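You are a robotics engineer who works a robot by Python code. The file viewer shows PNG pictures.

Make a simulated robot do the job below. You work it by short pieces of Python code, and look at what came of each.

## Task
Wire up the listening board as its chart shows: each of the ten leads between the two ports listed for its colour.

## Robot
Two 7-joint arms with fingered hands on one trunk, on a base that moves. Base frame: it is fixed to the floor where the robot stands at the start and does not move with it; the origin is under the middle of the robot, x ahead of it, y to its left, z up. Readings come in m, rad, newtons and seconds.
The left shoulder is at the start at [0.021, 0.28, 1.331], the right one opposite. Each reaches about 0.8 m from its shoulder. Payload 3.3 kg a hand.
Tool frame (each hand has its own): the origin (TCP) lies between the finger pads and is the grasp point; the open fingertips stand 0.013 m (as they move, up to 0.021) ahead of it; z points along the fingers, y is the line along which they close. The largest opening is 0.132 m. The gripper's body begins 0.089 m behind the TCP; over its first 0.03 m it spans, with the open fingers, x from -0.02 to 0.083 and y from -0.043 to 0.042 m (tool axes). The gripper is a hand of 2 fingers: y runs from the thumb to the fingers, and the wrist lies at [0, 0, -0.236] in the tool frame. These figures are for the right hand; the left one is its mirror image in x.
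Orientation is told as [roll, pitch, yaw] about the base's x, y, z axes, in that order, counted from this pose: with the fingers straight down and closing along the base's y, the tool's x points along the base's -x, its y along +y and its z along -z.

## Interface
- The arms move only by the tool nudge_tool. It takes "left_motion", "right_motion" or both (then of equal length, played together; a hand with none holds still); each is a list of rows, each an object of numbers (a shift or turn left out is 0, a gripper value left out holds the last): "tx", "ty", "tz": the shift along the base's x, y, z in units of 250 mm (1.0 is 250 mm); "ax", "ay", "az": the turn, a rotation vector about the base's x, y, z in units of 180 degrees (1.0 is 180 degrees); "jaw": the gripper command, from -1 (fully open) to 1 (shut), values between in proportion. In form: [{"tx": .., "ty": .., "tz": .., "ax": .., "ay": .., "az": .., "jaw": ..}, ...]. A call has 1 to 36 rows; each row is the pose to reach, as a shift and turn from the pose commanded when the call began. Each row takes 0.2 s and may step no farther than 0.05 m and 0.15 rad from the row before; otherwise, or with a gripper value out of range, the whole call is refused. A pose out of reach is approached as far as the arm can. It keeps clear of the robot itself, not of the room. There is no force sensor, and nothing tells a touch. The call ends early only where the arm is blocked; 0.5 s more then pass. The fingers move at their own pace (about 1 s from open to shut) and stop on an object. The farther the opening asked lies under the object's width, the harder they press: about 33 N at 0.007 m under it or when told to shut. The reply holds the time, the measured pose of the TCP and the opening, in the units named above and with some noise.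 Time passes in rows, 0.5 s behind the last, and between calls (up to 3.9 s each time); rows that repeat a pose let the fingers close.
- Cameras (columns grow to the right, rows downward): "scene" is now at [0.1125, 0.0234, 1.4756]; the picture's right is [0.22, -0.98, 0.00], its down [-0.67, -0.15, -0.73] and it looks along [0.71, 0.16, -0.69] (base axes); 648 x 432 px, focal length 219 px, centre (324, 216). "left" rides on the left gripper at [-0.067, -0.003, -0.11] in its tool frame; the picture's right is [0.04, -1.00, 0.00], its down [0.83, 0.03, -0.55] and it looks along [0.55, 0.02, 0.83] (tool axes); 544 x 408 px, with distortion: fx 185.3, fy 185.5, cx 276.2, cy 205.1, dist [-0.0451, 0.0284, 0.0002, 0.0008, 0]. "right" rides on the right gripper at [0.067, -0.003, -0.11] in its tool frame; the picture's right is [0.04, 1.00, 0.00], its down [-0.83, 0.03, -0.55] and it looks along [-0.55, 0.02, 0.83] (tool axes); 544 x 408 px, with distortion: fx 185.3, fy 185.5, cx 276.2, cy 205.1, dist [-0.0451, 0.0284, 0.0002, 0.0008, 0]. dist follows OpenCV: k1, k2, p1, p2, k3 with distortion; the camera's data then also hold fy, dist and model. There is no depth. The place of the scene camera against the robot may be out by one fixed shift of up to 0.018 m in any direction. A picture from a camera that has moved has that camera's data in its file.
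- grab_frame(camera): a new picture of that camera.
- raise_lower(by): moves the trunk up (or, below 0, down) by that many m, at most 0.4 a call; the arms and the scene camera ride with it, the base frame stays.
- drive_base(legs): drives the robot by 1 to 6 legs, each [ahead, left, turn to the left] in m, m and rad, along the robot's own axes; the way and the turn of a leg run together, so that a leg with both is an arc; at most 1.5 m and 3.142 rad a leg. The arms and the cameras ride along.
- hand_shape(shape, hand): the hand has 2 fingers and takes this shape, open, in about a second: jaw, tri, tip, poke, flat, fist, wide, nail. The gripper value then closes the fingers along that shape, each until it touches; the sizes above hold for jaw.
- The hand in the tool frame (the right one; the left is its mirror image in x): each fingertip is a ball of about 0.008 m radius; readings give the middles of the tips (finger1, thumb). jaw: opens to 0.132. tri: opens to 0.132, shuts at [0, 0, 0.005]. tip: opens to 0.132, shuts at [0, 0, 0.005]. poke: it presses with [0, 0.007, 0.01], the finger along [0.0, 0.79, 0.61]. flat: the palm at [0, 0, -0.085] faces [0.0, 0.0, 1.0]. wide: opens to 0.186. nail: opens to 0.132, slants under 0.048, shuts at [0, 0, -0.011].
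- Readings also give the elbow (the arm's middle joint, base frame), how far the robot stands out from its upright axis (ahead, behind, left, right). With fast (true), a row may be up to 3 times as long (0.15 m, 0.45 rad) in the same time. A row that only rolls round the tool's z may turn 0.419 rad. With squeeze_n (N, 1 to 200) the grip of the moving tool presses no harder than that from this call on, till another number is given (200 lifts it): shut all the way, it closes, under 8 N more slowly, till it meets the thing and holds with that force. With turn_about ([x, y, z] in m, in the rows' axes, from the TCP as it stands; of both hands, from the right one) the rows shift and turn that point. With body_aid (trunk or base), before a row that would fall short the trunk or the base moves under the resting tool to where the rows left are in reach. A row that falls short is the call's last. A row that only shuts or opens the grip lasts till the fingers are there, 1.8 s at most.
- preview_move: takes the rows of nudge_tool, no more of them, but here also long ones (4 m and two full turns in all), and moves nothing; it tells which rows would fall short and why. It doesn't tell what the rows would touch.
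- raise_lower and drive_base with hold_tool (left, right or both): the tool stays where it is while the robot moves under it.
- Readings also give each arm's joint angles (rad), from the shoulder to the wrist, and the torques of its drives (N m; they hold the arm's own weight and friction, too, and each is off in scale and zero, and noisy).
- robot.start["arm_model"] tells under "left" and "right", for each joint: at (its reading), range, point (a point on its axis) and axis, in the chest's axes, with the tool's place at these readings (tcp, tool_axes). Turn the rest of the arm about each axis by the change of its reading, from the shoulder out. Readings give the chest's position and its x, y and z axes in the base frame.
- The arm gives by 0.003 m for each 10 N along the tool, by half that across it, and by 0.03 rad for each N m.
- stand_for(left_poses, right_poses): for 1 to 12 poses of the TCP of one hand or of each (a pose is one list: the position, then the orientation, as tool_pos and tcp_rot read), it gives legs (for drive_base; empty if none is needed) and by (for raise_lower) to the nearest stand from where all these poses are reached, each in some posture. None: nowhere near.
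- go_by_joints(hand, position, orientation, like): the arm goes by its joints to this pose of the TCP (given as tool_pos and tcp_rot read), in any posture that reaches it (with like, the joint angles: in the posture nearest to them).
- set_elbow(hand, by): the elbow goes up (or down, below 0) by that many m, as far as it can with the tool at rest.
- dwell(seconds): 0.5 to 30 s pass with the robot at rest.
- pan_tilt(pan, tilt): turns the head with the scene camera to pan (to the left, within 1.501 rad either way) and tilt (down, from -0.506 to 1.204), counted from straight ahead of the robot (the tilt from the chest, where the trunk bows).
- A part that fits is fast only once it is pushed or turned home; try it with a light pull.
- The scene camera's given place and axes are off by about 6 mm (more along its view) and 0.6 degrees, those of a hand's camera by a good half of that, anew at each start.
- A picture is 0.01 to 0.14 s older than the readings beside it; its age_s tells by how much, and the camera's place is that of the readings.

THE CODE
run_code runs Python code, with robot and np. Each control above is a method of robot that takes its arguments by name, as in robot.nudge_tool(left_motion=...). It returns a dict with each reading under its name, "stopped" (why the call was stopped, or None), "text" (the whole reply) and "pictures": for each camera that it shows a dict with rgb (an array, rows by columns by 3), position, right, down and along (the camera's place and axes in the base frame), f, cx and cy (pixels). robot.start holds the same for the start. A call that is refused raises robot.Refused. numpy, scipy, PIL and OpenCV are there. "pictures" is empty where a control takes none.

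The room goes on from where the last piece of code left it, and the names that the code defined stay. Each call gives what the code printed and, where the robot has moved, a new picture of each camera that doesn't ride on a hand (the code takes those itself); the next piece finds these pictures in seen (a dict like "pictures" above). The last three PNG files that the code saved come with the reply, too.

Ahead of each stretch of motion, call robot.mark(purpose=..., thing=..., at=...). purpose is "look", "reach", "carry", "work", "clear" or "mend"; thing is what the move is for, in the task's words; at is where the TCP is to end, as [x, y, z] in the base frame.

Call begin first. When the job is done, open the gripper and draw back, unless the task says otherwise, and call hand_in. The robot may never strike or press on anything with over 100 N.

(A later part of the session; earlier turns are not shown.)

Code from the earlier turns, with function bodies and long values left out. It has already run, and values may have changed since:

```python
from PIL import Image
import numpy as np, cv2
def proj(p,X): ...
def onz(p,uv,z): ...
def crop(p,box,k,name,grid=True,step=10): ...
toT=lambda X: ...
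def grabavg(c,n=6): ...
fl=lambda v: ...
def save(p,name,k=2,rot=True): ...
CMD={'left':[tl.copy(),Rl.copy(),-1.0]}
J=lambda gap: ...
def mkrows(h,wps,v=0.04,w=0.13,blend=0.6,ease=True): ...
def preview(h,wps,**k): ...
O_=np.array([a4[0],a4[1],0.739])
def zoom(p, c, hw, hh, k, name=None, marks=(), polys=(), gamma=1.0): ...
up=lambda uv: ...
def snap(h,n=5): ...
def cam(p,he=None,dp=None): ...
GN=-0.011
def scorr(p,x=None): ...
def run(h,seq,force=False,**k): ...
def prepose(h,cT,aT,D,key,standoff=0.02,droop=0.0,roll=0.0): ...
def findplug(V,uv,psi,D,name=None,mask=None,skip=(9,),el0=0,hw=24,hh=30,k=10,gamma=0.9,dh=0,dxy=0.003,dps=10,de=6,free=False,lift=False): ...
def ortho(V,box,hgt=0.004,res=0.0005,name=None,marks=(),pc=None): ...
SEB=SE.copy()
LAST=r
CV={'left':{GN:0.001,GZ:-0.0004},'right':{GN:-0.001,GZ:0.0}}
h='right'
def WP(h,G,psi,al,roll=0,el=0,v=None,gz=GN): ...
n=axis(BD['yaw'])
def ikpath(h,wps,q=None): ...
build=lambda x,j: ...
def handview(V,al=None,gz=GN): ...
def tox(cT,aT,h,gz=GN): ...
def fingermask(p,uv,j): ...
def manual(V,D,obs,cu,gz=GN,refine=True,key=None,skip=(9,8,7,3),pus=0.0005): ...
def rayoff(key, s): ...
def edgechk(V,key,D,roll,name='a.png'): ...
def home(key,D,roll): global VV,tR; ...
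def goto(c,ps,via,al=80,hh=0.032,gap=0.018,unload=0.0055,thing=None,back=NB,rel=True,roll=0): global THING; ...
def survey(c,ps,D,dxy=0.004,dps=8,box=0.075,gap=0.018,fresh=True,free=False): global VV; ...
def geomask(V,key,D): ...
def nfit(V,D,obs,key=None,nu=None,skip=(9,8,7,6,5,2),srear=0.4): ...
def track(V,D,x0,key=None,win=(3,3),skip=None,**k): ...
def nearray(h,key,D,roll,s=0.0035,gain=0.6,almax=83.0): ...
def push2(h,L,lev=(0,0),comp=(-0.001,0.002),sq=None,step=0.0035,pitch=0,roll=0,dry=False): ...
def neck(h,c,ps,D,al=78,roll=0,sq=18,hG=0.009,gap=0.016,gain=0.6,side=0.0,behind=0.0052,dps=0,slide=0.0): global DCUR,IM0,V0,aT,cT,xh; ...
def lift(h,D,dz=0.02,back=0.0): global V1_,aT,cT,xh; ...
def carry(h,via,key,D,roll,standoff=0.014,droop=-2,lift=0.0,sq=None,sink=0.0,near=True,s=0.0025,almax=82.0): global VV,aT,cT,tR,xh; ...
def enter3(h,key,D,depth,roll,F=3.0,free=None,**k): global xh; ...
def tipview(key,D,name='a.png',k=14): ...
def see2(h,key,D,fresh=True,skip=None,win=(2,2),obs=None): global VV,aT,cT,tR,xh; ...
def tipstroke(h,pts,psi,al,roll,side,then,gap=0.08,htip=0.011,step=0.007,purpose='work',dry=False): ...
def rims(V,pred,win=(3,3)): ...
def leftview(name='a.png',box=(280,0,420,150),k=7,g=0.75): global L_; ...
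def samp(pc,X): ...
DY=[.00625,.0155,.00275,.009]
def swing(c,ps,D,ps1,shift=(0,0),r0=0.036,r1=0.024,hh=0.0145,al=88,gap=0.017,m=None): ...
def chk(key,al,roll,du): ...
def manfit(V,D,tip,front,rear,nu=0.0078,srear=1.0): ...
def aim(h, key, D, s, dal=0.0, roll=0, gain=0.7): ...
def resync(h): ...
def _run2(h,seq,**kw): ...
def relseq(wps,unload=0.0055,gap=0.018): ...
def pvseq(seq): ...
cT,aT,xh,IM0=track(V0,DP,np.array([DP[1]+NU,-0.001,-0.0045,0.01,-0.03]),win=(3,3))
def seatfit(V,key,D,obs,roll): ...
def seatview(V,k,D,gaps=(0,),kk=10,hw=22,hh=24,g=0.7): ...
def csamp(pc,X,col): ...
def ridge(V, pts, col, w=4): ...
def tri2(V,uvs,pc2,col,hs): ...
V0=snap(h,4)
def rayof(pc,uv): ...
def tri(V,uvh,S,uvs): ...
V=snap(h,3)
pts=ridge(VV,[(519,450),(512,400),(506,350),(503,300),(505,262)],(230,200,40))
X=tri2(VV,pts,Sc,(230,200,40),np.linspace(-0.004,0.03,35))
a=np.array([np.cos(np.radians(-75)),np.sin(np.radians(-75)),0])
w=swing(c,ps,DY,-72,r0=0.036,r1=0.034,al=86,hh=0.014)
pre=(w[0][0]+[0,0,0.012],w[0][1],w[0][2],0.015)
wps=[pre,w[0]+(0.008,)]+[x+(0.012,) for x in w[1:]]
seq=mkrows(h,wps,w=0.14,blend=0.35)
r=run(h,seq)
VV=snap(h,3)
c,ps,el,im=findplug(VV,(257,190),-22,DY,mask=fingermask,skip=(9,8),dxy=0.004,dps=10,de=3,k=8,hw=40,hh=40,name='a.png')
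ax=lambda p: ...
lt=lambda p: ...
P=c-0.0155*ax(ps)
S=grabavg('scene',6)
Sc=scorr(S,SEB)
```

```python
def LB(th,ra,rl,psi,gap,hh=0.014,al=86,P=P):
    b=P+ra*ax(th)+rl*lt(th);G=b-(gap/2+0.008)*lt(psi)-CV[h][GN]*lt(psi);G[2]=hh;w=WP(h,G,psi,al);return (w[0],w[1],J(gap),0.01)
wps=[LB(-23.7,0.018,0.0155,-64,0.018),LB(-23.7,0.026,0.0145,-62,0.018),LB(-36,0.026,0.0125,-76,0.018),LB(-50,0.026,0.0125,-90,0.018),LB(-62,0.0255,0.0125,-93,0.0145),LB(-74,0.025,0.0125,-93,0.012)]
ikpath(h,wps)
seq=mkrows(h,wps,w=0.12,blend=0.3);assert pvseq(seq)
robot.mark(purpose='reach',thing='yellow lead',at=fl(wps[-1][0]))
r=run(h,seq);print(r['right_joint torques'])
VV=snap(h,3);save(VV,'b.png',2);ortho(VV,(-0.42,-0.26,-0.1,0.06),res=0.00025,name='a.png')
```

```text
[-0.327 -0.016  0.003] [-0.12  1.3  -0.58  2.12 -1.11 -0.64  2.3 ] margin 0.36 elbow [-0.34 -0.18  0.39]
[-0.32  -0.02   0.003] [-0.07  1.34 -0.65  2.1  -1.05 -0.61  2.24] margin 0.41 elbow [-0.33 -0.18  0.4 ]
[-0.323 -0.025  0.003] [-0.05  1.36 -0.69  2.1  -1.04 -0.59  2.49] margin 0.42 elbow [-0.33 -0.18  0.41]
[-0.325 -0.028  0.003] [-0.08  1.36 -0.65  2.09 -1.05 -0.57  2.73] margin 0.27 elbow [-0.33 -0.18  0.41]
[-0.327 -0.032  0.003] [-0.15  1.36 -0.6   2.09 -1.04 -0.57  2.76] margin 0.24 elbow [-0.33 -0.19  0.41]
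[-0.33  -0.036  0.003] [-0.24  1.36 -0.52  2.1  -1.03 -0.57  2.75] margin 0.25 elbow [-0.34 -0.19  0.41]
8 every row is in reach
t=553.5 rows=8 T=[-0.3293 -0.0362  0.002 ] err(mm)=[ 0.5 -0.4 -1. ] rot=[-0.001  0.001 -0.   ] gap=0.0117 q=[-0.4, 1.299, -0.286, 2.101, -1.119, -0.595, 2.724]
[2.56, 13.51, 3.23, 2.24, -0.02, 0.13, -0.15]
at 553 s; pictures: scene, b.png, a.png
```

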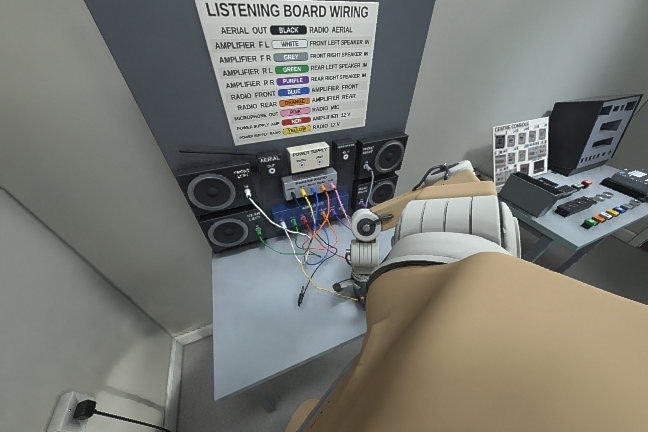

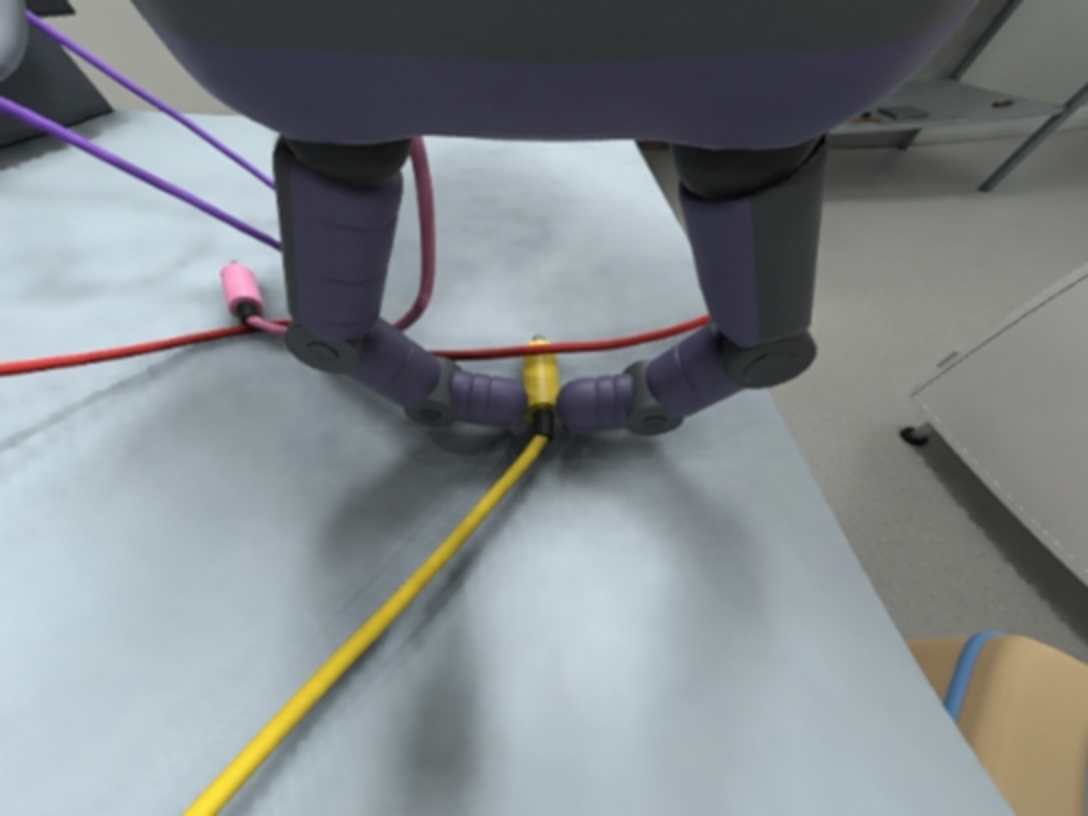

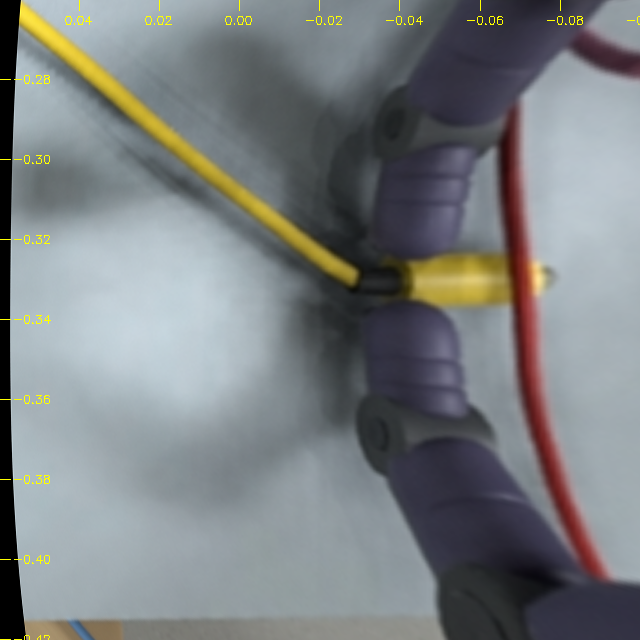

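```python
c,ps,el=survey(np.array([-0.330,-0.052,0.00625]),-88,DY,dxy=0.004,dps=6,fresh=False)
print(toT(VV['tool'][0]),toT(CMD[h][0]))
```

```text
plug [-0.3296 -0.0507  0.0072] psi,el [-89.4  -1.7] [] rms 0.23 score 35.7
[-0.329  -0.0362  0.0022] [-0.3298 -0.0358  0.003 ]
at 553 s; pictures: a.png, b.png
```

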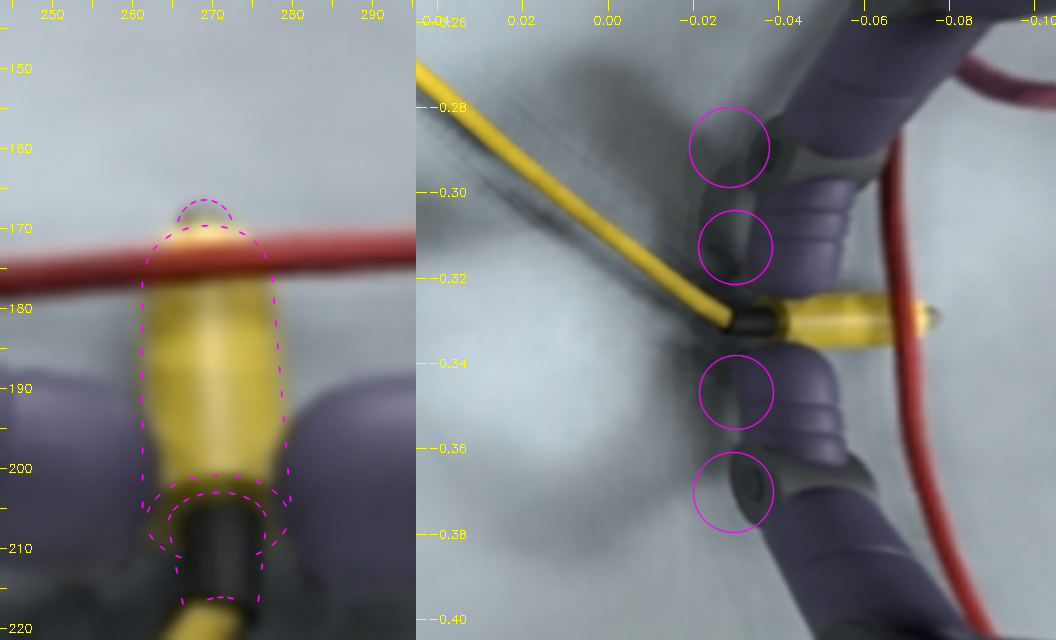

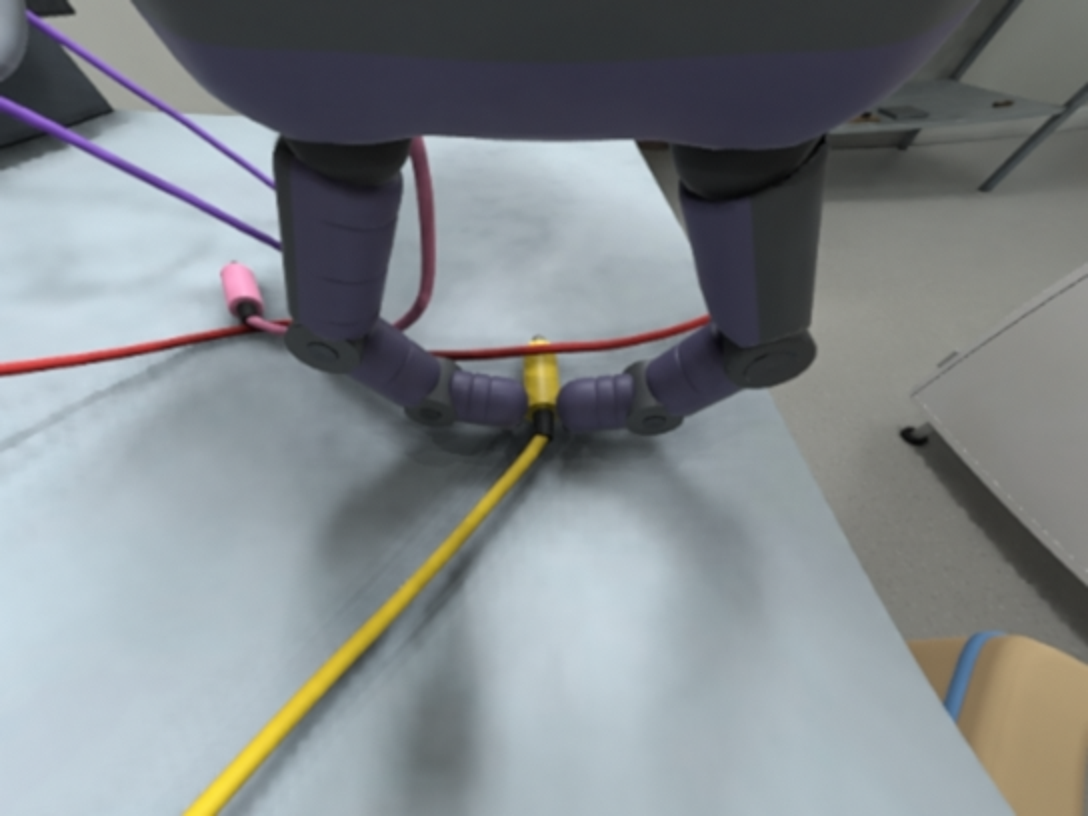

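```python
r=neck(h,c,ps,DY,al=79,hG=0.0093,behind=0.0052)
Image.fromarray(np.hstack([IM0[:576],zoom(V0,(271,185),34,32,9,gamma=0.7)])).save('a.png');print(r['right_finger_gap'])
```

```text
t=555.6 rows=6 T=[-0.3283 -0.0307 -0.0021] err(mm)=[ 1.   1.1 -0.6] rot=[-0.002  0.001 -0.003] gap=0.0031 q=[0.033, 1.199, -0.656, 2.058, -1.396, -0.681, 2.89]
[4.16, 12.23, 2.95, 2.14, -0.05, -0.01, -0.16]
neck v,h [-0.87 -4.05] yaw,el [ 0.76 -1.  ] rms 0.14 rims [271.6 164.9 271.1 190.8] seen [272.3 164.7 271.3 191. ]
0.0031
at 556 s; pictures: scene, a.png
```

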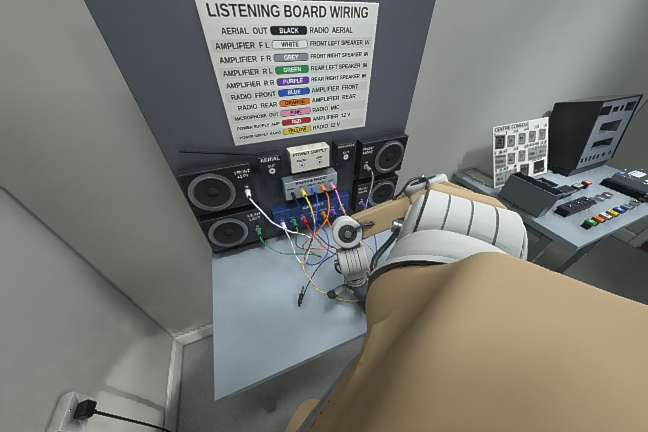

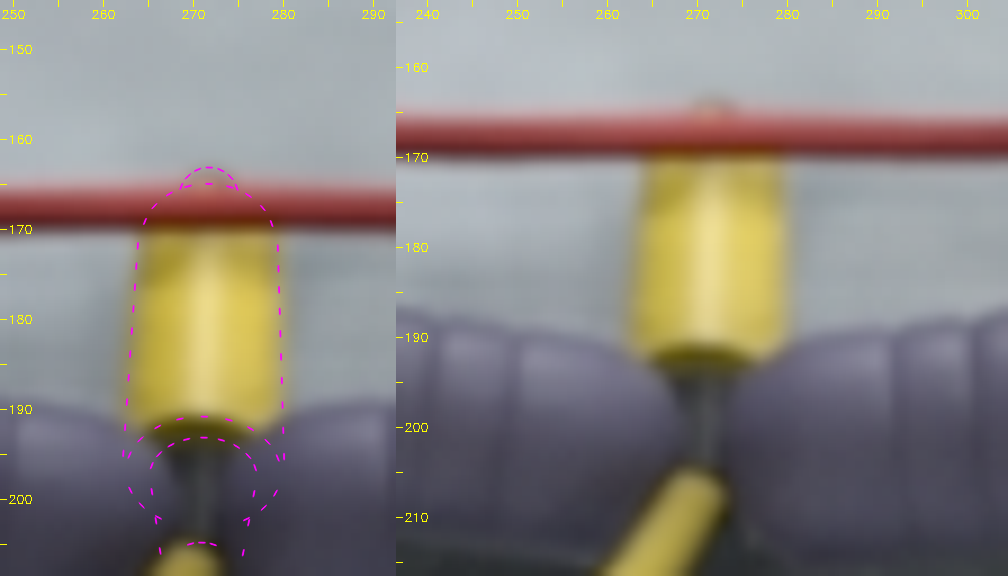

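```python
for roll in (0,10,18):
    via=[WP(h,(-0.326,0.003,0.014),-88,79,v=0.014),WP(h,(-0.30,0.03,0.09),-55,79,v=0.035),WP(h,(-0.21,0.035,0.26),-12,80,roll=roll*0.7),WP(h,(-0.125,0.035,0.325),0,79,roll=roll)]
    pw,Rw=prepose(h,cT,aT,DY,'psR',0.014,droop=-2,roll=np.radians(roll));pe=pw+0.03*n
    wps=via+[(pw,Rw,None),(pe,Rw,None)];ikpath(h,wps);print(roll,preview(h,wps)['text'][:300])
```

```text
[-0.326  0.001  0.003] [-0.29 -0.11  0.6   2.12 -0.4  -1.84  0.45] margin 0.17 elbow [-0.59 -0.01  0.2 ]
[-0.299  0.028  0.079] [-1.15  2.37  0.2   2.34 -0.71 -0.46  2.86] margin 0.0 elbow [-0.24  0.    0.55]
[-0.208  0.035  0.249] [-0.18  2.18 -0.    2.31 -1.03  0.11  1.79] margin 0.21 elbow [-0.32 -0.12  0.65]
[-0.123  0.035  0.314] [-0.2   2.25  0.07  1.89 -1.08  0.37  1.27] margin 0.32 elbow [-0.33 -0.11  0.66]
[-0.06   0.035  0.316] [-0.42  2.26  0.17  1.58 -1.07  0.41  1.11] margin 0.31 elbow [-0.3  -0.08  0.65]
[-0.03   0.035  0.316] [-0.56  2.28  0.25  1.38 -1.08  0.46  1.01] margin 0.28 elbow [-0.29 -0.06  0.64]
0 right hand would fall short: row 13, 14, 15, 16, 17, 18 (row 13: joint 3, 5 at its end (1 is at the shoulder); short by 0.012 m and 0.035 rad; another posture of the arm reaches the last pose; with body_aid the robot looks for a place from which the rows are in reach)
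right fingertips at the last po
[-0.326  0.001  0.003] [-0.29 -0.11  0.6   2.12 -0.4  -1.84  0.45] margin 0.17 elbow [-0.59 -0.01  0.2 ]
[-0.299  0.028  0.079] [-1.15  2.37  0.2   2.34 -0.71 -0.46  2.86] margin 0.0 elbow [-0.24  0.    0.55]
[-0.208  0.036  0.249] [ 0.01  2.18 -0.25  2.34 -0.87  0.08  1.72] margin 0.18 elbow [-0.35 -0.15  0.65]
[-0.123  0.037  0.314] [-0.    2.16 -0.12  1.9  -0.96  0.4   1.23] margin 0.4 elbow [-0.34 -0.14  0.65]
[-0.06   0.036  0.316] [-0.26  2.16  0.04  1.6  -0.95  0.46  1.09] margin 0.4 elbow [-0.31 -0.12  0.64]
[-0.03   0.036  0.316] [-0.43  2.17  0.16  1.41 -0.97  0.52  1.  ] margin 0.39 elbow [-0.3  -0.1   0.63]
10 right hand would fall short: row 13, 14, 15, 16, 17, 18, 19 (row 13: joint 3, 5 at its end (1 is at the shoulder); short by 0.033 m and 0.122 rad; another posture of the arm reaches the last pose; with body_aid the robot looks for a place from which the rows are in reach)
right fingertips at the las
[-0.326  0.001  0.003] [-0.29 -0.11  0.6   2.12 -0.4  -1.84  0.45] margin 0.17 elbow [-0.59 -0.01  0.2 ]
[-0.299  0.028  0.079] [-1.15  2.37  0.2   2.34 -0.71 -0.46  2.86] margin 0.0 elbow [-0.24  0.    0.55]
[-0.208  0.037  0.249] [ 0.14  2.21 -0.46  2.35 -0.7   0.06  1.64] margin 0.16 elbow [-0.36 -0.16  0.65]
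[-0.123  0.038  0.315] [ 0.14  2.16 -0.34  1.91 -0.78  0.46  1.22] margin 0.41 elbow [-0.36 -0.16  0.64]
[-0.06   0.037  0.316] [-0.13  2.15 -0.16  1.62 -0.75  0.54  1.13] margin 0.42 elbow [-0.33 -0.13  0.64]
[-0.03   0.037  0.316] [-0.31  2.15 -0.05  1.44 -0.75  0.61  1.07] margin 0.41 elbow [-0.31 -0.11  0.63]
18 right hand would fall short: row 12, 13, 14, 15, 16, 17, 18, 19, 20 (row 12: joint 3, 5 at its end (1 is at the shoulder); short by 0.018 m and 0.07 rad; another posture of the arm reaches the last pose; with body_aid the robot looks for a place from which the rows are in reach)
right fingertips at
at 556 s; pictures: scene
```

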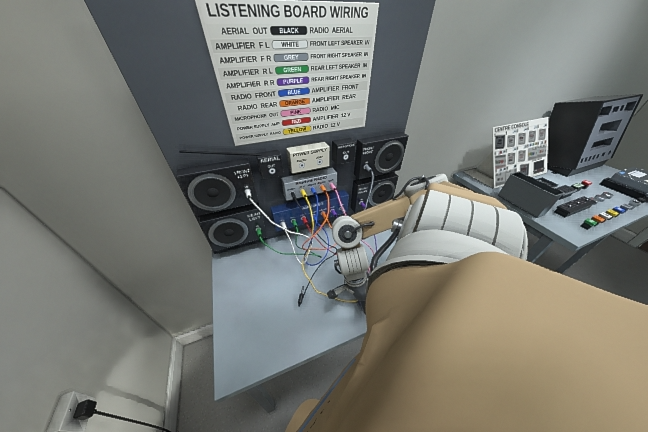

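```python
def tryv(via,key,D,roll,extra=0.03):
    pw,Rw=prepose(h,cT,aT,D,key,0.014,droop=-2,roll=np.radians(roll));wps=list(via)+[(pw,Rw,None),(pw+extra*n,Rw,None)]
    t=preview(h,wps)['text'].split('\n')[0];return t[:110]
v0=WP(h,(-0.326,0.003,0.014),-88,79,v=0.014)
for name,mk in {
 'a':lambda ro:[v0,WP(h,(-0.29,0.03,0.07),-45,86),WP(h,(-0.21,0.035,0.22),-5,88,roll=ro*.7),WP(h,(-0.125,0.035,0.325),0,81,roll=ro)],
 'b':lambda ro:[v0,WP(h,(-0.27,0.02,0.05),-40,86,roll=10),WP(h,(-0.21,0.03,0.14),0,90,roll=18),WP(h,(-0.19,0.035,0.26),0,88,roll=18),WP(h,(-0.125,0.035,0.325),0,81,roll=ro)],
 'c':lambda ro:[v0,WP(h,(-0.27,0.02,0.06),-55,84,roll=-10),WP(h,(-0.21,0.03,0.16),-20,90,roll=-5),WP(h,(-0.19,0.035,0.26),0,88,roll=5),WP(h,(-0.125,0.035,0.325),0,81,roll=ro)],
 'd':lambda ro:[v0,WP(h,(-0.29,0.02,0.06),-70,92,roll=10),WP(h,(-0.23,0.03,0.16),-35,98,roll=15),WP(h,(-0.19,0.035,0.26),-10,92,roll=15),WP(h,(-0.125,0.035,0.325),0,81,roll=ro)],
}.items():
    for ro in (0,10,20):print(name,ro,tryv(mk(ro),'psR',DY,ro))
print([ (j['range']) for j in robot.start['arm_model']['right']['joints']] if 'joints' in robot.start['arm_model']['right'] else robot.start['arm_model']['right'].keys())
```

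```text
a 0 right hand would fall short: row 17, 18, 19 (row 17: joint 3, 5 at its end (1 is at the shoulder); short by 0.
a 10 right hand would fall short: row 15 (row 15: joint 5 at its end (1 is at the shoulder); short by 0.032 m and 0
a 20 every row is in reach
b 0 every row is in reach
b 10 every row is in reach
b 20 every row is in reach
c 0 right hand would fall short: row 16, 17, 18, 19 (row 16: joint 3, 5 at its end (1 is at the shoulder); short b
c 10 right hand would fall short: row 16, 17, 18, 19 (row 16: joint 3, 5 at its end (1 is at the shoulder); short b
c 20 right hand would fall short: row 16, 17, 18, 19, 20 (row 16: joint 3, 5 at its end (1 is at the shoulder); sho
d 0 every row is in reach
d 10 every row is in reach
d 20 every row is in reach
dict_keys(['at', 'range', 'point', 'axis', 'slides', 'tcp', 'tool_axes'])
at 556 s; pictures: scene
```

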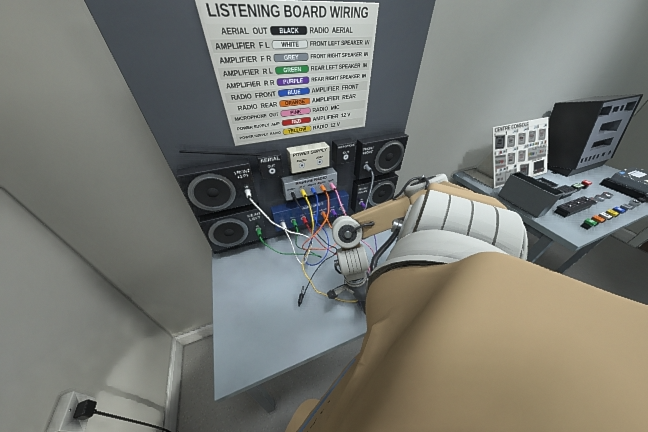

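```python
via=[WP(h,(-0.326,0.003,0.014),-88,79,v=0.014),WP(h,(-0.28,0.02,0.055),-45,87,roll=10),WP(h,(-0.228,0.03,0.145),-5,92,roll=18),WP(h,(-0.195,0.035,0.26),0,88,roll=16),WP(h,(-0.125,0.035,0.325),0,81,roll=10,v=0.03)]
t=tryv(via,'psR',DY,10);print(t);assert 'every row' in t
carry(h,via,'psR',DY,10,lift=0.003,near=False,droop=0)
```

```text
every row is in reach
t=562.0 rows=27 T=[-0.0605  0.0342  0.3237] err(mm)=[-0.2 -0.5  0.2] rot=[ 0.003 -0.001 -0.001] gap=0.0004 q=[-0.274, 2.169, 0.066, 1.545, -1.004, 0.524, 1.045]
  psR fr=0.53 d=[ 0.65 -0.46];  psA fr=0.93 d=[ 0.65 -0.26];  mic fr=1.00 d=[-0.69 -0.1 ];
neck v,h [-0.45 -5.01] yaw,el [-0.58  0.6 ] rms 0.15 rims [272.  165.2 270.5 192. ] seen [271.6 164.6 271.1 192.3]
tip-port mm (u,v,h) [-12.63  -3.2    6.6 ] yaw,el [-1.61  1.34] tilt 75.0
actual-cmd [ 1.35 -1.24 -0.35]
at 562 s; pictures: scene, c.png, b.png
```

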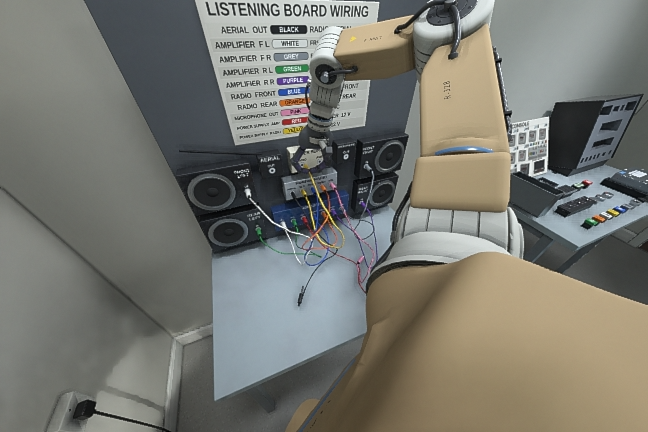

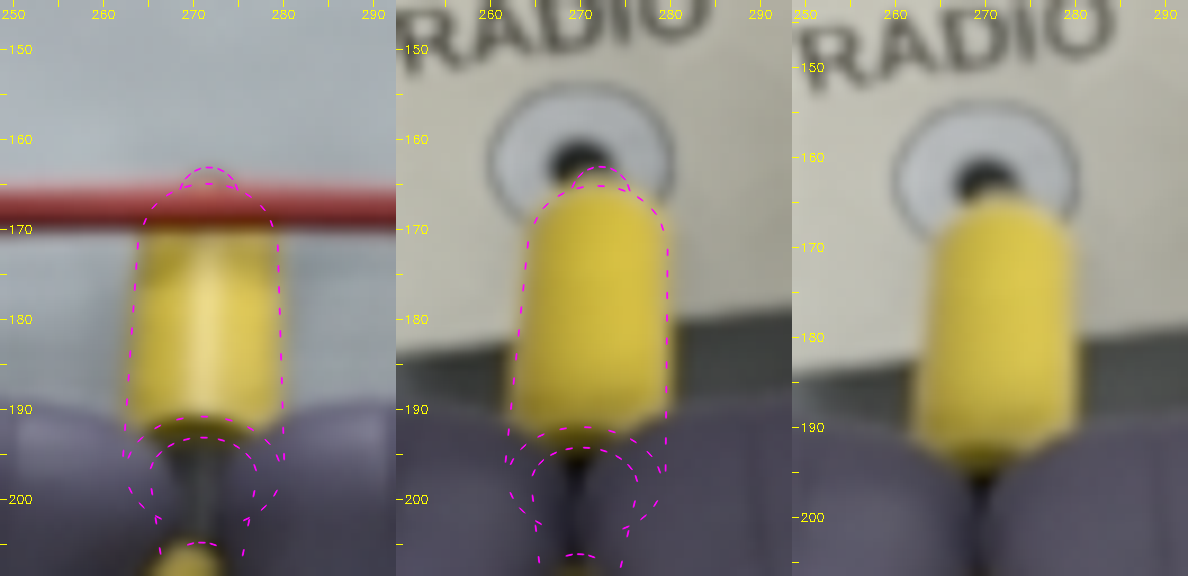

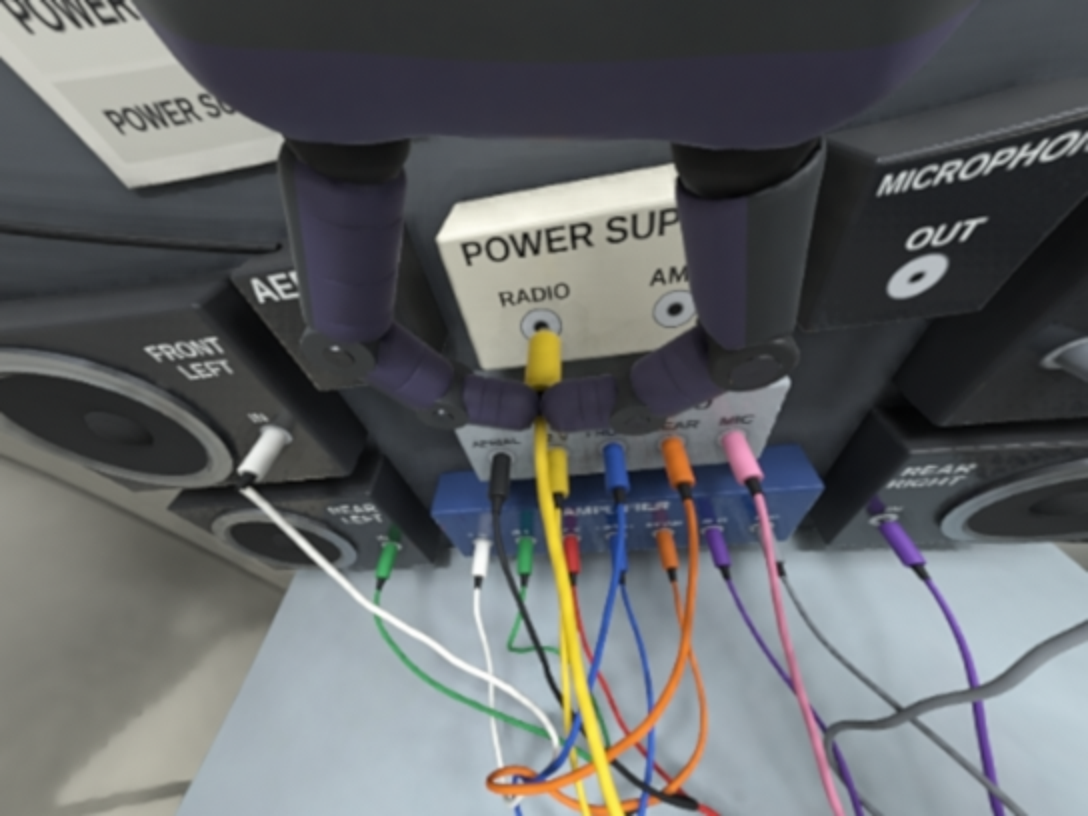

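```python
nearray(h,'psR',DY,10,s=0.003,almax=82,gain=0.8);print(LAST['right_finger_gap'])
```

```text
t=563.6 rows=2 T=[-0.0516  0.0357  0.3213] err(mm)=[-1.1  0.3 -0.6] rot=[-0.002 -0.     0.004] gap=0.0004 q=[-0.367, 2.208, 0.08, 1.452, -0.976, 0.599, 0.993]
wrist u -0.089
  psR fr=0.68 d=[ 0.71 -0.85];  psA fr=0.50 d=[ 0.33 -0.79];  mic fr=1.00 d=[-1.79 -0.58];
neck v,h [-0.48 -5.15] yaw,el [-0.51  2.1 ] rms 0.12 rims [272.  164.6 270.5 192.3] seen [272.  164.5 270.5 192.4]
tip-port mm (u,v,h) [-3.07 -0.26  4.06] yaw,el [0.06 1.53] tilt 76.4
actual-cmd [ 1.02 -0.5  -1.19] tip ball px [272.2 165.6] hole px [272.9 165.4]
0.0004
at 564 s; pictures: scene, a.png
```

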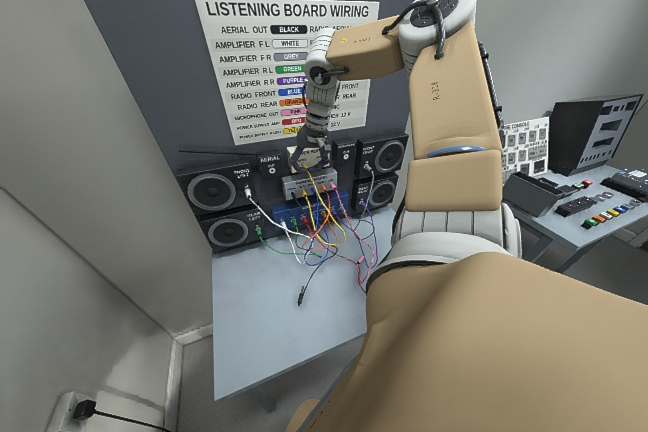

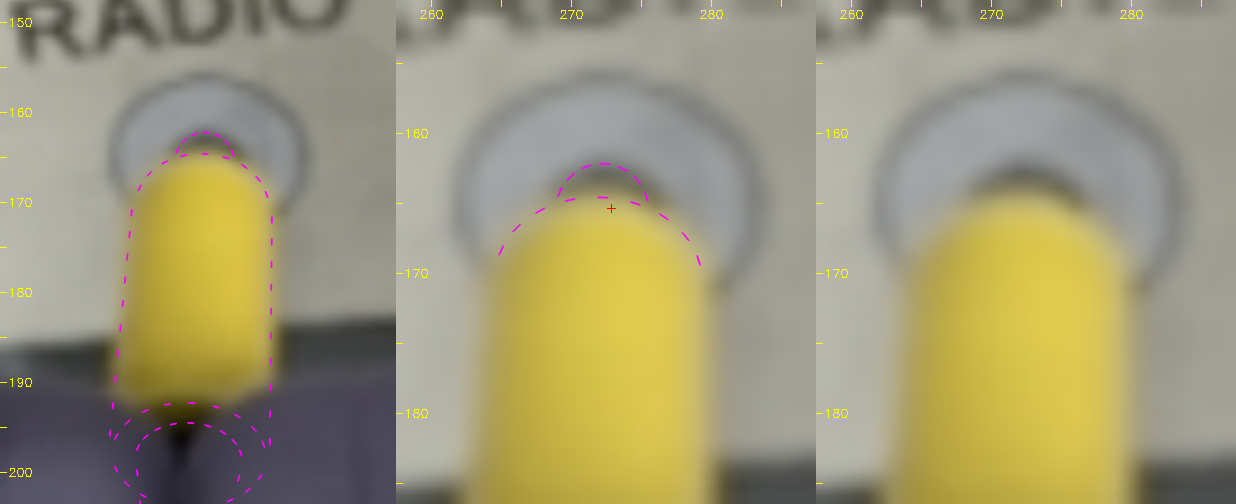

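```python
r=enter3(h,'psR',DY,0.0058,10);see2(h,'psR',DY,win=(3,3));print(LAST['right_finger_gap'])
```

```text
t=565.1 rows=5 T=[-0.0437  0.0355  0.3188] err(mm)=[-2.  -0.2 -0.9] rot=[-0.003  0.     0.002] gap=0.0 q=[-0.415, 2.222, 0.091, 1.401, -0.953, 0.621, 0.983]
[12.16, 15.57, 4.41, -2.74, 0.7, -0.73, -0.1]
  psR fr=0.57 d=[0.47 0.16];  mic fr=1.00 d=[-2.07 -0.51];
neck v,h [-0.28 -5.55] yaw,el [-1.27 -1.21] rms 0.05 rims [272.2 166.6 270.2 192.4] seen [272.2 166.8 270.5 192.4]
tip-port mm (u,v,h) [ 4.69 -0.22 -1.82] yaw,el [-0.08 -1.94] tilt 76.6
actual-cmd [-0.07 -0.9  -2.02] tip ball px [272.5 168.1] hole px [271.8 167.9]
0.0
at 565 s; pictures: scene, a.png
```

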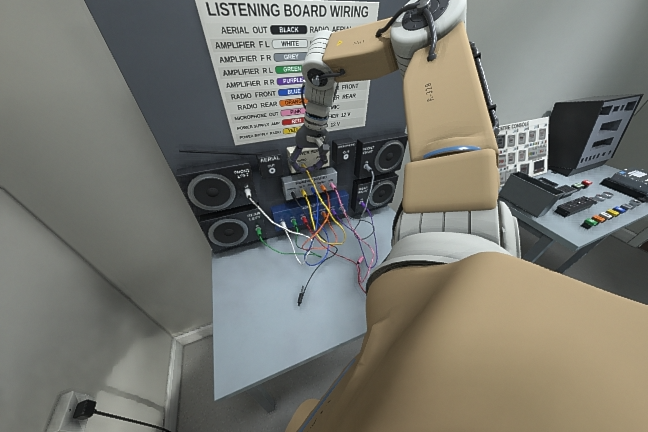

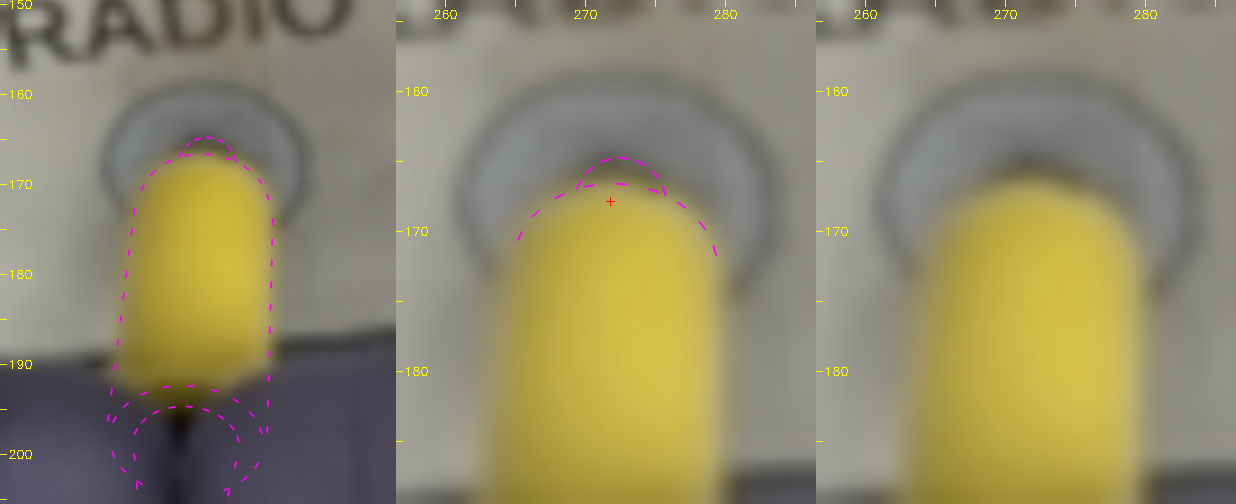

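```python
DCUR=DY
r=push2(h,0.0118,lev=(0,0),comp=(-0.0005,0.002),sq=24,pitch=0,roll=10);print(r['right_finger_gap']);home('psR',DY,10)
```

```text
t=566.3 rows=4 T=[-0.0355  0.0367  0.319 ] err(mm)=[-5.6  1.3 -2.7] rot=[-0.002  0.008  0.001] gap=0.0 q=[-0.473, 2.243, 0.099, 1.335, -0.934, 0.665, 0.969]
[15.46, 17.44, 4.7, -5.61, 1.76, -2.92, -0.16]
0.0
  psR fr=0.55 d=[ 0.9  -0.17];  mic fr=1.00 d=[-0.88  0.1 ];
actual-cmd [-4.64  0.63 -3.55]
home pred [272.73 167.64 271.24 195.6 ] seen [167.1 193.4] gap mm by front, rear rim [-0.6 -2. ]
at 566 s; pictures: scene, a.png
```

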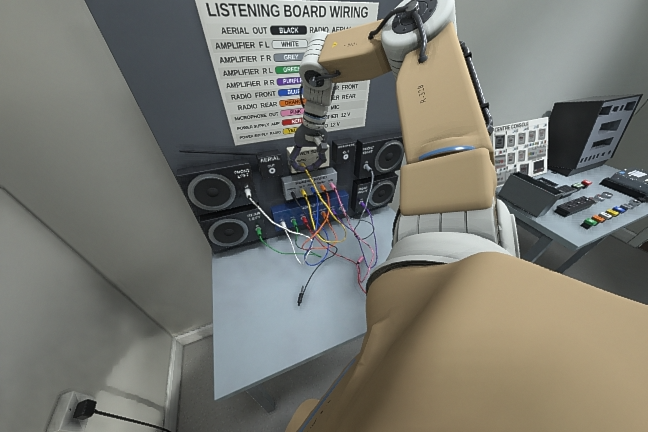

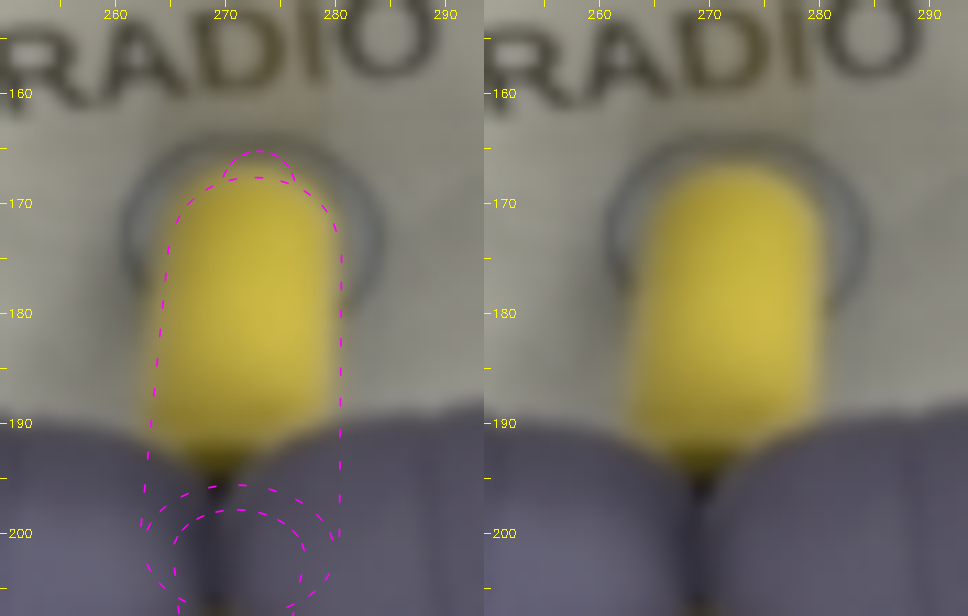

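```python
wps=[WP(h,(-0.15,0.02,0.35),-3,76,roll=10),WP(h,(-0.25,-0.02,0.27),-12,84,roll=12),WP(h,(-0.30,-0.04,0.16),-25,86,roll=6,v=0.035)]
wps=[(w[0],w[1],J(0.02))+w[3:] for w in wps]
ikpath(h,wps);seq=relseq(wps,0.0052);assert pvseq(seq)
robot.mark(purpose='clear',thing='yellow lead',at=fl(wps[-1][0]))
r=run(h,seq);THING='pink lead'
V2=snap(h,4);save(V2,'a.png',2);S=grabavg('scene',6);crop(S,(270,140,400,310),6,'b.png',grid=True)
```

```text
[-0.147  0.022  0.339] [ 0.23  2.18 -0.2   2.05 -1.05  0.36  1.32] margin 0.39 elbow [-0.37 -0.17  0.65]
[-0.248 -0.018  0.259] [ 0.67  2.18 -0.8   2.4  -0.95  0.21  1.45] margin 0.11 elbow [-0.42 -0.22  0.62]
[-0.299 -0.039  0.149] [ 0.52  1.98 -1.12  2.47 -0.82 -0.27  1.64] margin 0.04 elbow [-0.37 -0.21  0.58]
16 every row is in reach
t=570.6 rows=16 T=[-0.299  -0.0392  0.1482] err(mm)=[-0.2  0.1 -0.9] rot=[0.003 0.002 0.004] gap=0.0192 q=[0.689, 1.962, -1.229, 2.482, -0.904, -0.267, 1.641]
at 571 s; pictures: scene, a.png, b.png
```

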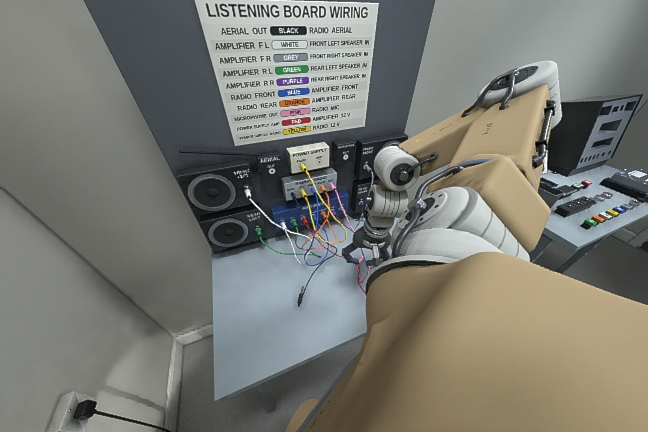

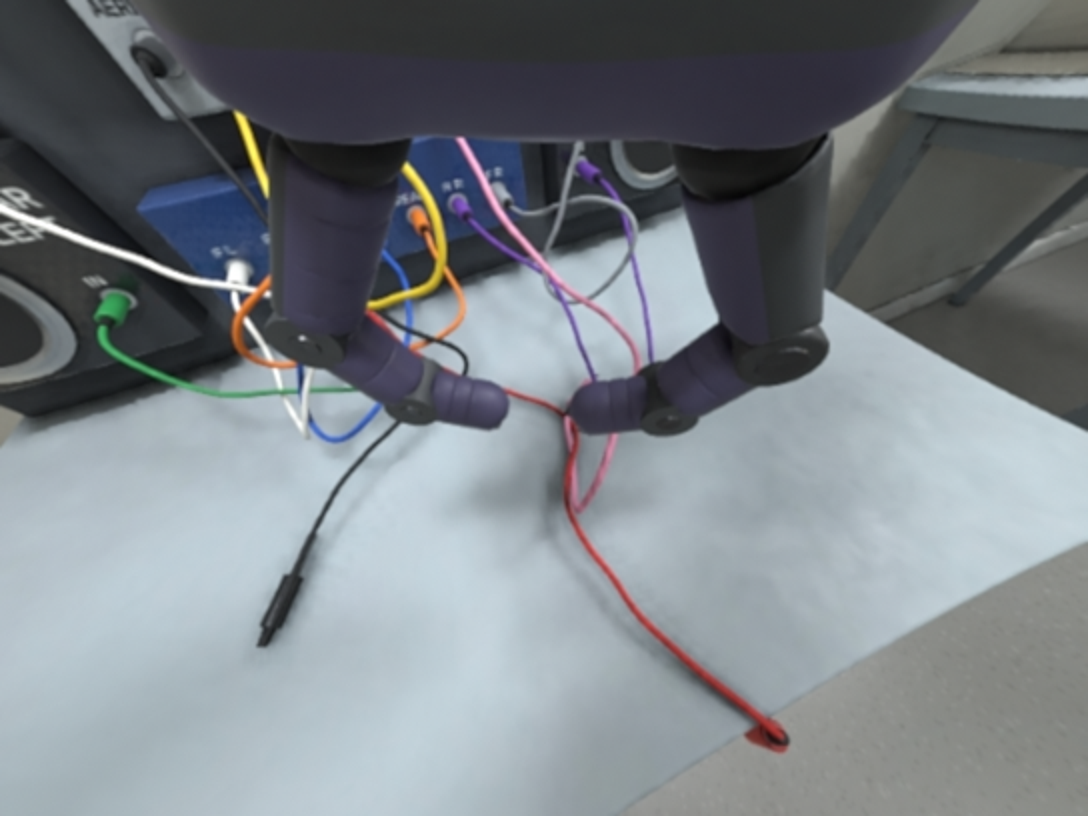

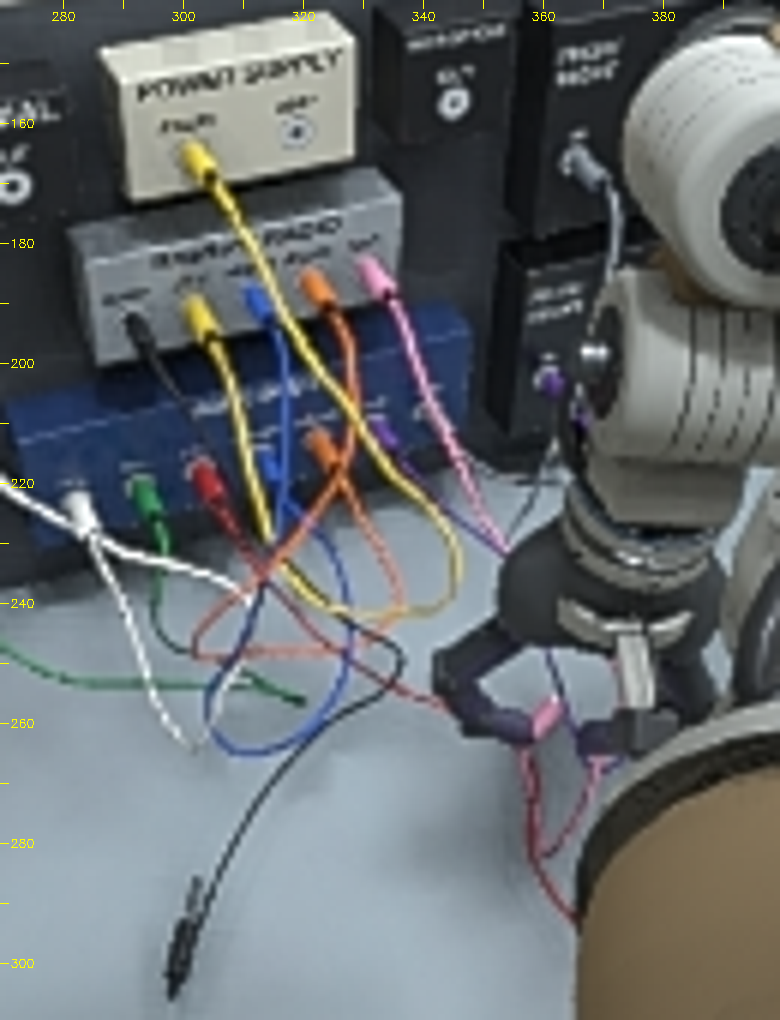

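```python
def poly_tri(Va,pa,Vb,pb,scene=False):
    # pa, pb: polylines in 2x upright picture coordinates; for each vertex of pa find the closest ray of pb
    pb=np.array(pb,float);t=np.r_[0,np.cumsum(np.linalg.norm(np.diff(pb,axis=0),axis=1))];ts=np.linspace(0,t[-1],400);PB=np.stack([np.interp(ts,t,pb[:,i]) for i in(0,1)],1)
    def ry(V,uv):
        pc=cam(V);d=onz(pc,up(np.array(uv)/2-.25),pc['position'][2]-1)-pc['position'];return pc['position'],d/np.linalg.norm(d)
    RBs=[ry(Vb,u) for u in PB];out=[]
    for uv in pa:
        o1,d1=ry(Va,uv);best=[]
        for o2,d2 in RBs:
            tt=np.linalg.lstsq(np.stack([d1,-d2],1),o2-o1,rcond=None)[0];p1=o1+tt[0]*d1;best.append((np.linalg.norm(p1-o2-tt[1]*d2),*toT(p1)))
        b=np.array(best);idx=[i for i in range(len(b)) if (i==0 or b[i,0]<=b[i-1,0]) and (i==len(b)-1 or b[i,0]<=b[i+1,0]) and b[i,0]<0.003 and b[i,3]>-0.005]
        print(uv,[b[i,1:].round(4).tolist() for i in idx])
print('pink arch');poly_tri(V,[(1040,180),(990,320),(978,400),(995,540),(975,660),(900,735),(800,738),(700,715),(600,685),(500,665),(420,652),(372,640)],V2,[(460,137),(485,185),(505,220),(545,268),(585,300),(618,328),(635,355),(636,378),(615,435),(605,465),(592,492),(578,512)])
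print('pink low');poly_tri(V,[(372,630),(420,622),(500,618),(580,610),(630,585),(680,573)],V2,[(578,512),(572,495),(571,470),(570,440),(567,418)])
print('red');poly_tri(V,[(260,810),(330,745),(400,665),(470,605),(560,600),(640,603),(685,570),(690,520),(675,430)],V2,[(760,720),(700,672),(640,615),(600,562),(572,520),(567,490),(570,462),(576,440),(570,418),(540,403),(505,391)])
zoom(V2,(295,225),35,45,10,name='a.png')
```

```text
pink arch
(1040, 180) [[-0.1765, -0.0839, 0.138]]
(990, 320) [[-0.1933, -0.094, 0.1245]]
(978, 400) [[-0.2066, -0.1002, 0.1194]]
(995, 540) [[-0.203, -0.1174, 0.097]]
(975, 660) [[-0.2158, -0.1269, 0.0845]]
(900, 735) [[-0.2364, -0.124, 0.0845], [-0.4339, 0.0162, 0.4128]]
(800, 738) [[-0.252, -0.1141, 0.0909], [-0.2306, -0.1301, 0.0414]]
(700, 715) [[-0.2695, -0.0996, 0.1183], [-0.2519, -0.1108, 0.0587]]
(600, 685) [[-0.2776, -0.0926, 0.1337], [-0.2557, -0.0965, -0.0044]]
(500, 665) [[-0.2818, -0.0893, 0.1397], [-0.2817, -0.0772, 0.0461]]
(420, 652) [[-0.2841, -0.0875, 0.1426], [-0.2934, -0.0699, 0.074]]
(372, 640) [[-0.2852, -0.0865, 0.1441], [-0.2991, -0.0647, 0.0804]]
pink low
(372, 630) []
(420, 622) [[-0.295, -0.0546, 0.0405]]
(500, 618) [[-0.2743, -0.0607, 0.011]]
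(580, 610) []
(630, 585) [[-0.2289, -0.0799, 0.0125]]
(680, 573) [[-0.2054, -0.0878, 0.0024]]
red
(260, 810) [[-0.3488, -0.0623, 0.0154]]
(330, 745) [[-0.3331, -0.0599, 0.0112]]
(400, 665) [[-0.308, -0.0548, 0.0165]]
(470, 605) [[-0.2811, -0.0551, 0.0266]]
(560, 600) [[-0.2531, -0.0684, 0.0107]]
(640, 603) [[-0.2263, -0.086, 0.0009]]
(685, 570) [[-0.2017, -0.0882, 0.0002]]
(690, 520) [[-0.1842, -0.0753, 0.0031]]
(675, 430) []
at 571 s; pictures: a.png
```

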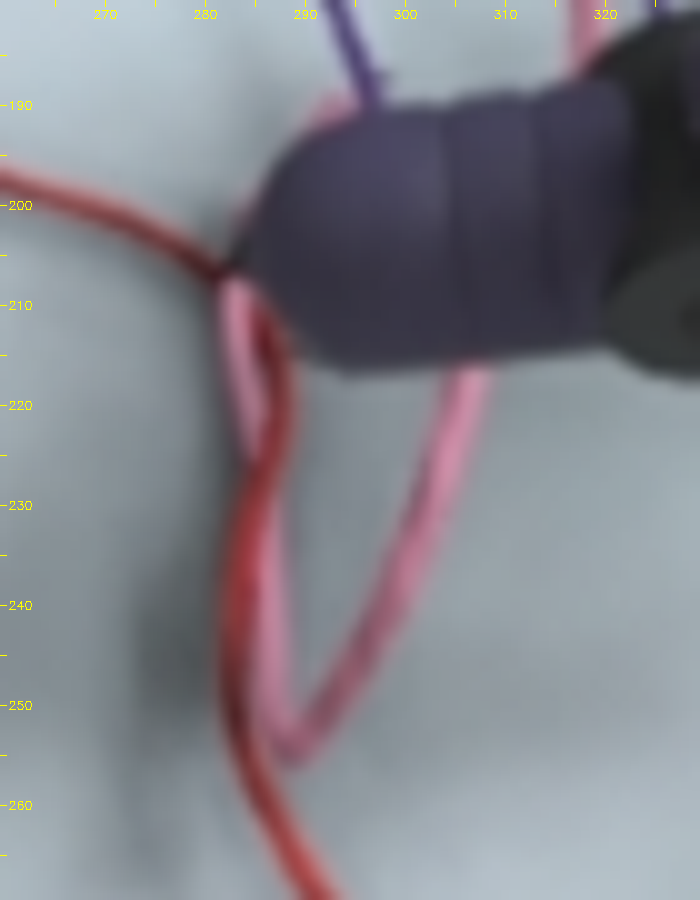

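```python
Sc=scorr(S,SEB);PK=(235,140,180)
pts=ridge(V,[(620,692),(540,673),(470,660),(420,652),(385,645)],PK,w=10)
hs=np.linspace(0.02,0.12,101)
X1=tri2(V,pts,Sc,PK,hs);X2=tri2(V,pts,cam(V2),PK,hs)
print(np.c_[X1,X2].round(4))
im=crop(S,(345,255,385,295),20,'b.png',grid=True,step=5)
for uv in pts[::3]+pts[-1:]:
    Pp=np.array([proj(Sc,onz(cam(V),uv,O_[2]+hh)) for hh in (0.02,0.04,0.06,0.08,0.1)]);q=np.round((Pp-[345,255]+.5)*20).astype(np.int32);cv2.polylines(im,[q],False,(0,255,255),1)
    for x in q:cv2.circle(im,(int(x[0]),int(x[1])),3,(255,255,0),1)
Image.fromarray(im).save('b.png')
zoom(V2,(295,235),25,30,14,name='a.png',polys=[(np.array([proj(cam(V2),onz(cam(V),uv,O_[2]+hh)) for hh in (0.02,0.04,0.06,0.08,0.1)]),(0,255,255)) for uv in pts[::3]+pts[-1:]],marks=[proj(cam(V2),onz(cam(V),uv,O_[2]+hh)) for hh in (0.02,0.04,0.06,0.08,0.1) for uv in pts[::3]+pts[-1:]])
```

```text
[[-0.2622 -0.0984  0.0549 -0.2578 -0.0999  0.031 ]
 [-0.2676 -0.0936  0.0647 -0.2635 -0.0941  0.0372]
 [-0.2722 -0.0897  0.0726 -0.2691 -0.089   0.0434]
 [-0.2764 -0.0864  0.0794 -0.2742 -0.0842  0.0468]
 [-0.2796 -0.084   0.0843 -0.2786 -0.0806  0.052 ]
 [-0.2825 -0.0819  0.0888 -0.2827 -0.078   0.0609]
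 [-0.2851 -0.0798  0.0918 -0.2863 -0.0757  0.0688]
 [-0.2869 -0.0784  0.0936 -0.2885 -0.0744  0.0738]
 [-0.2883 -0.0771  0.0965 -0.2904 -0.0723  0.0763]
 [-0.2904 -0.0753  0.0956 -0.2923 -0.0718  0.082 ]
 [-0.2932 -0.0724  0.088  -0.2947 -0.07    0.0792]
 [-0.2959 -0.0727  0.0878 -0.3092 -0.0548  0.0205]]
at 571 s; pictures: b.png, a.png
```

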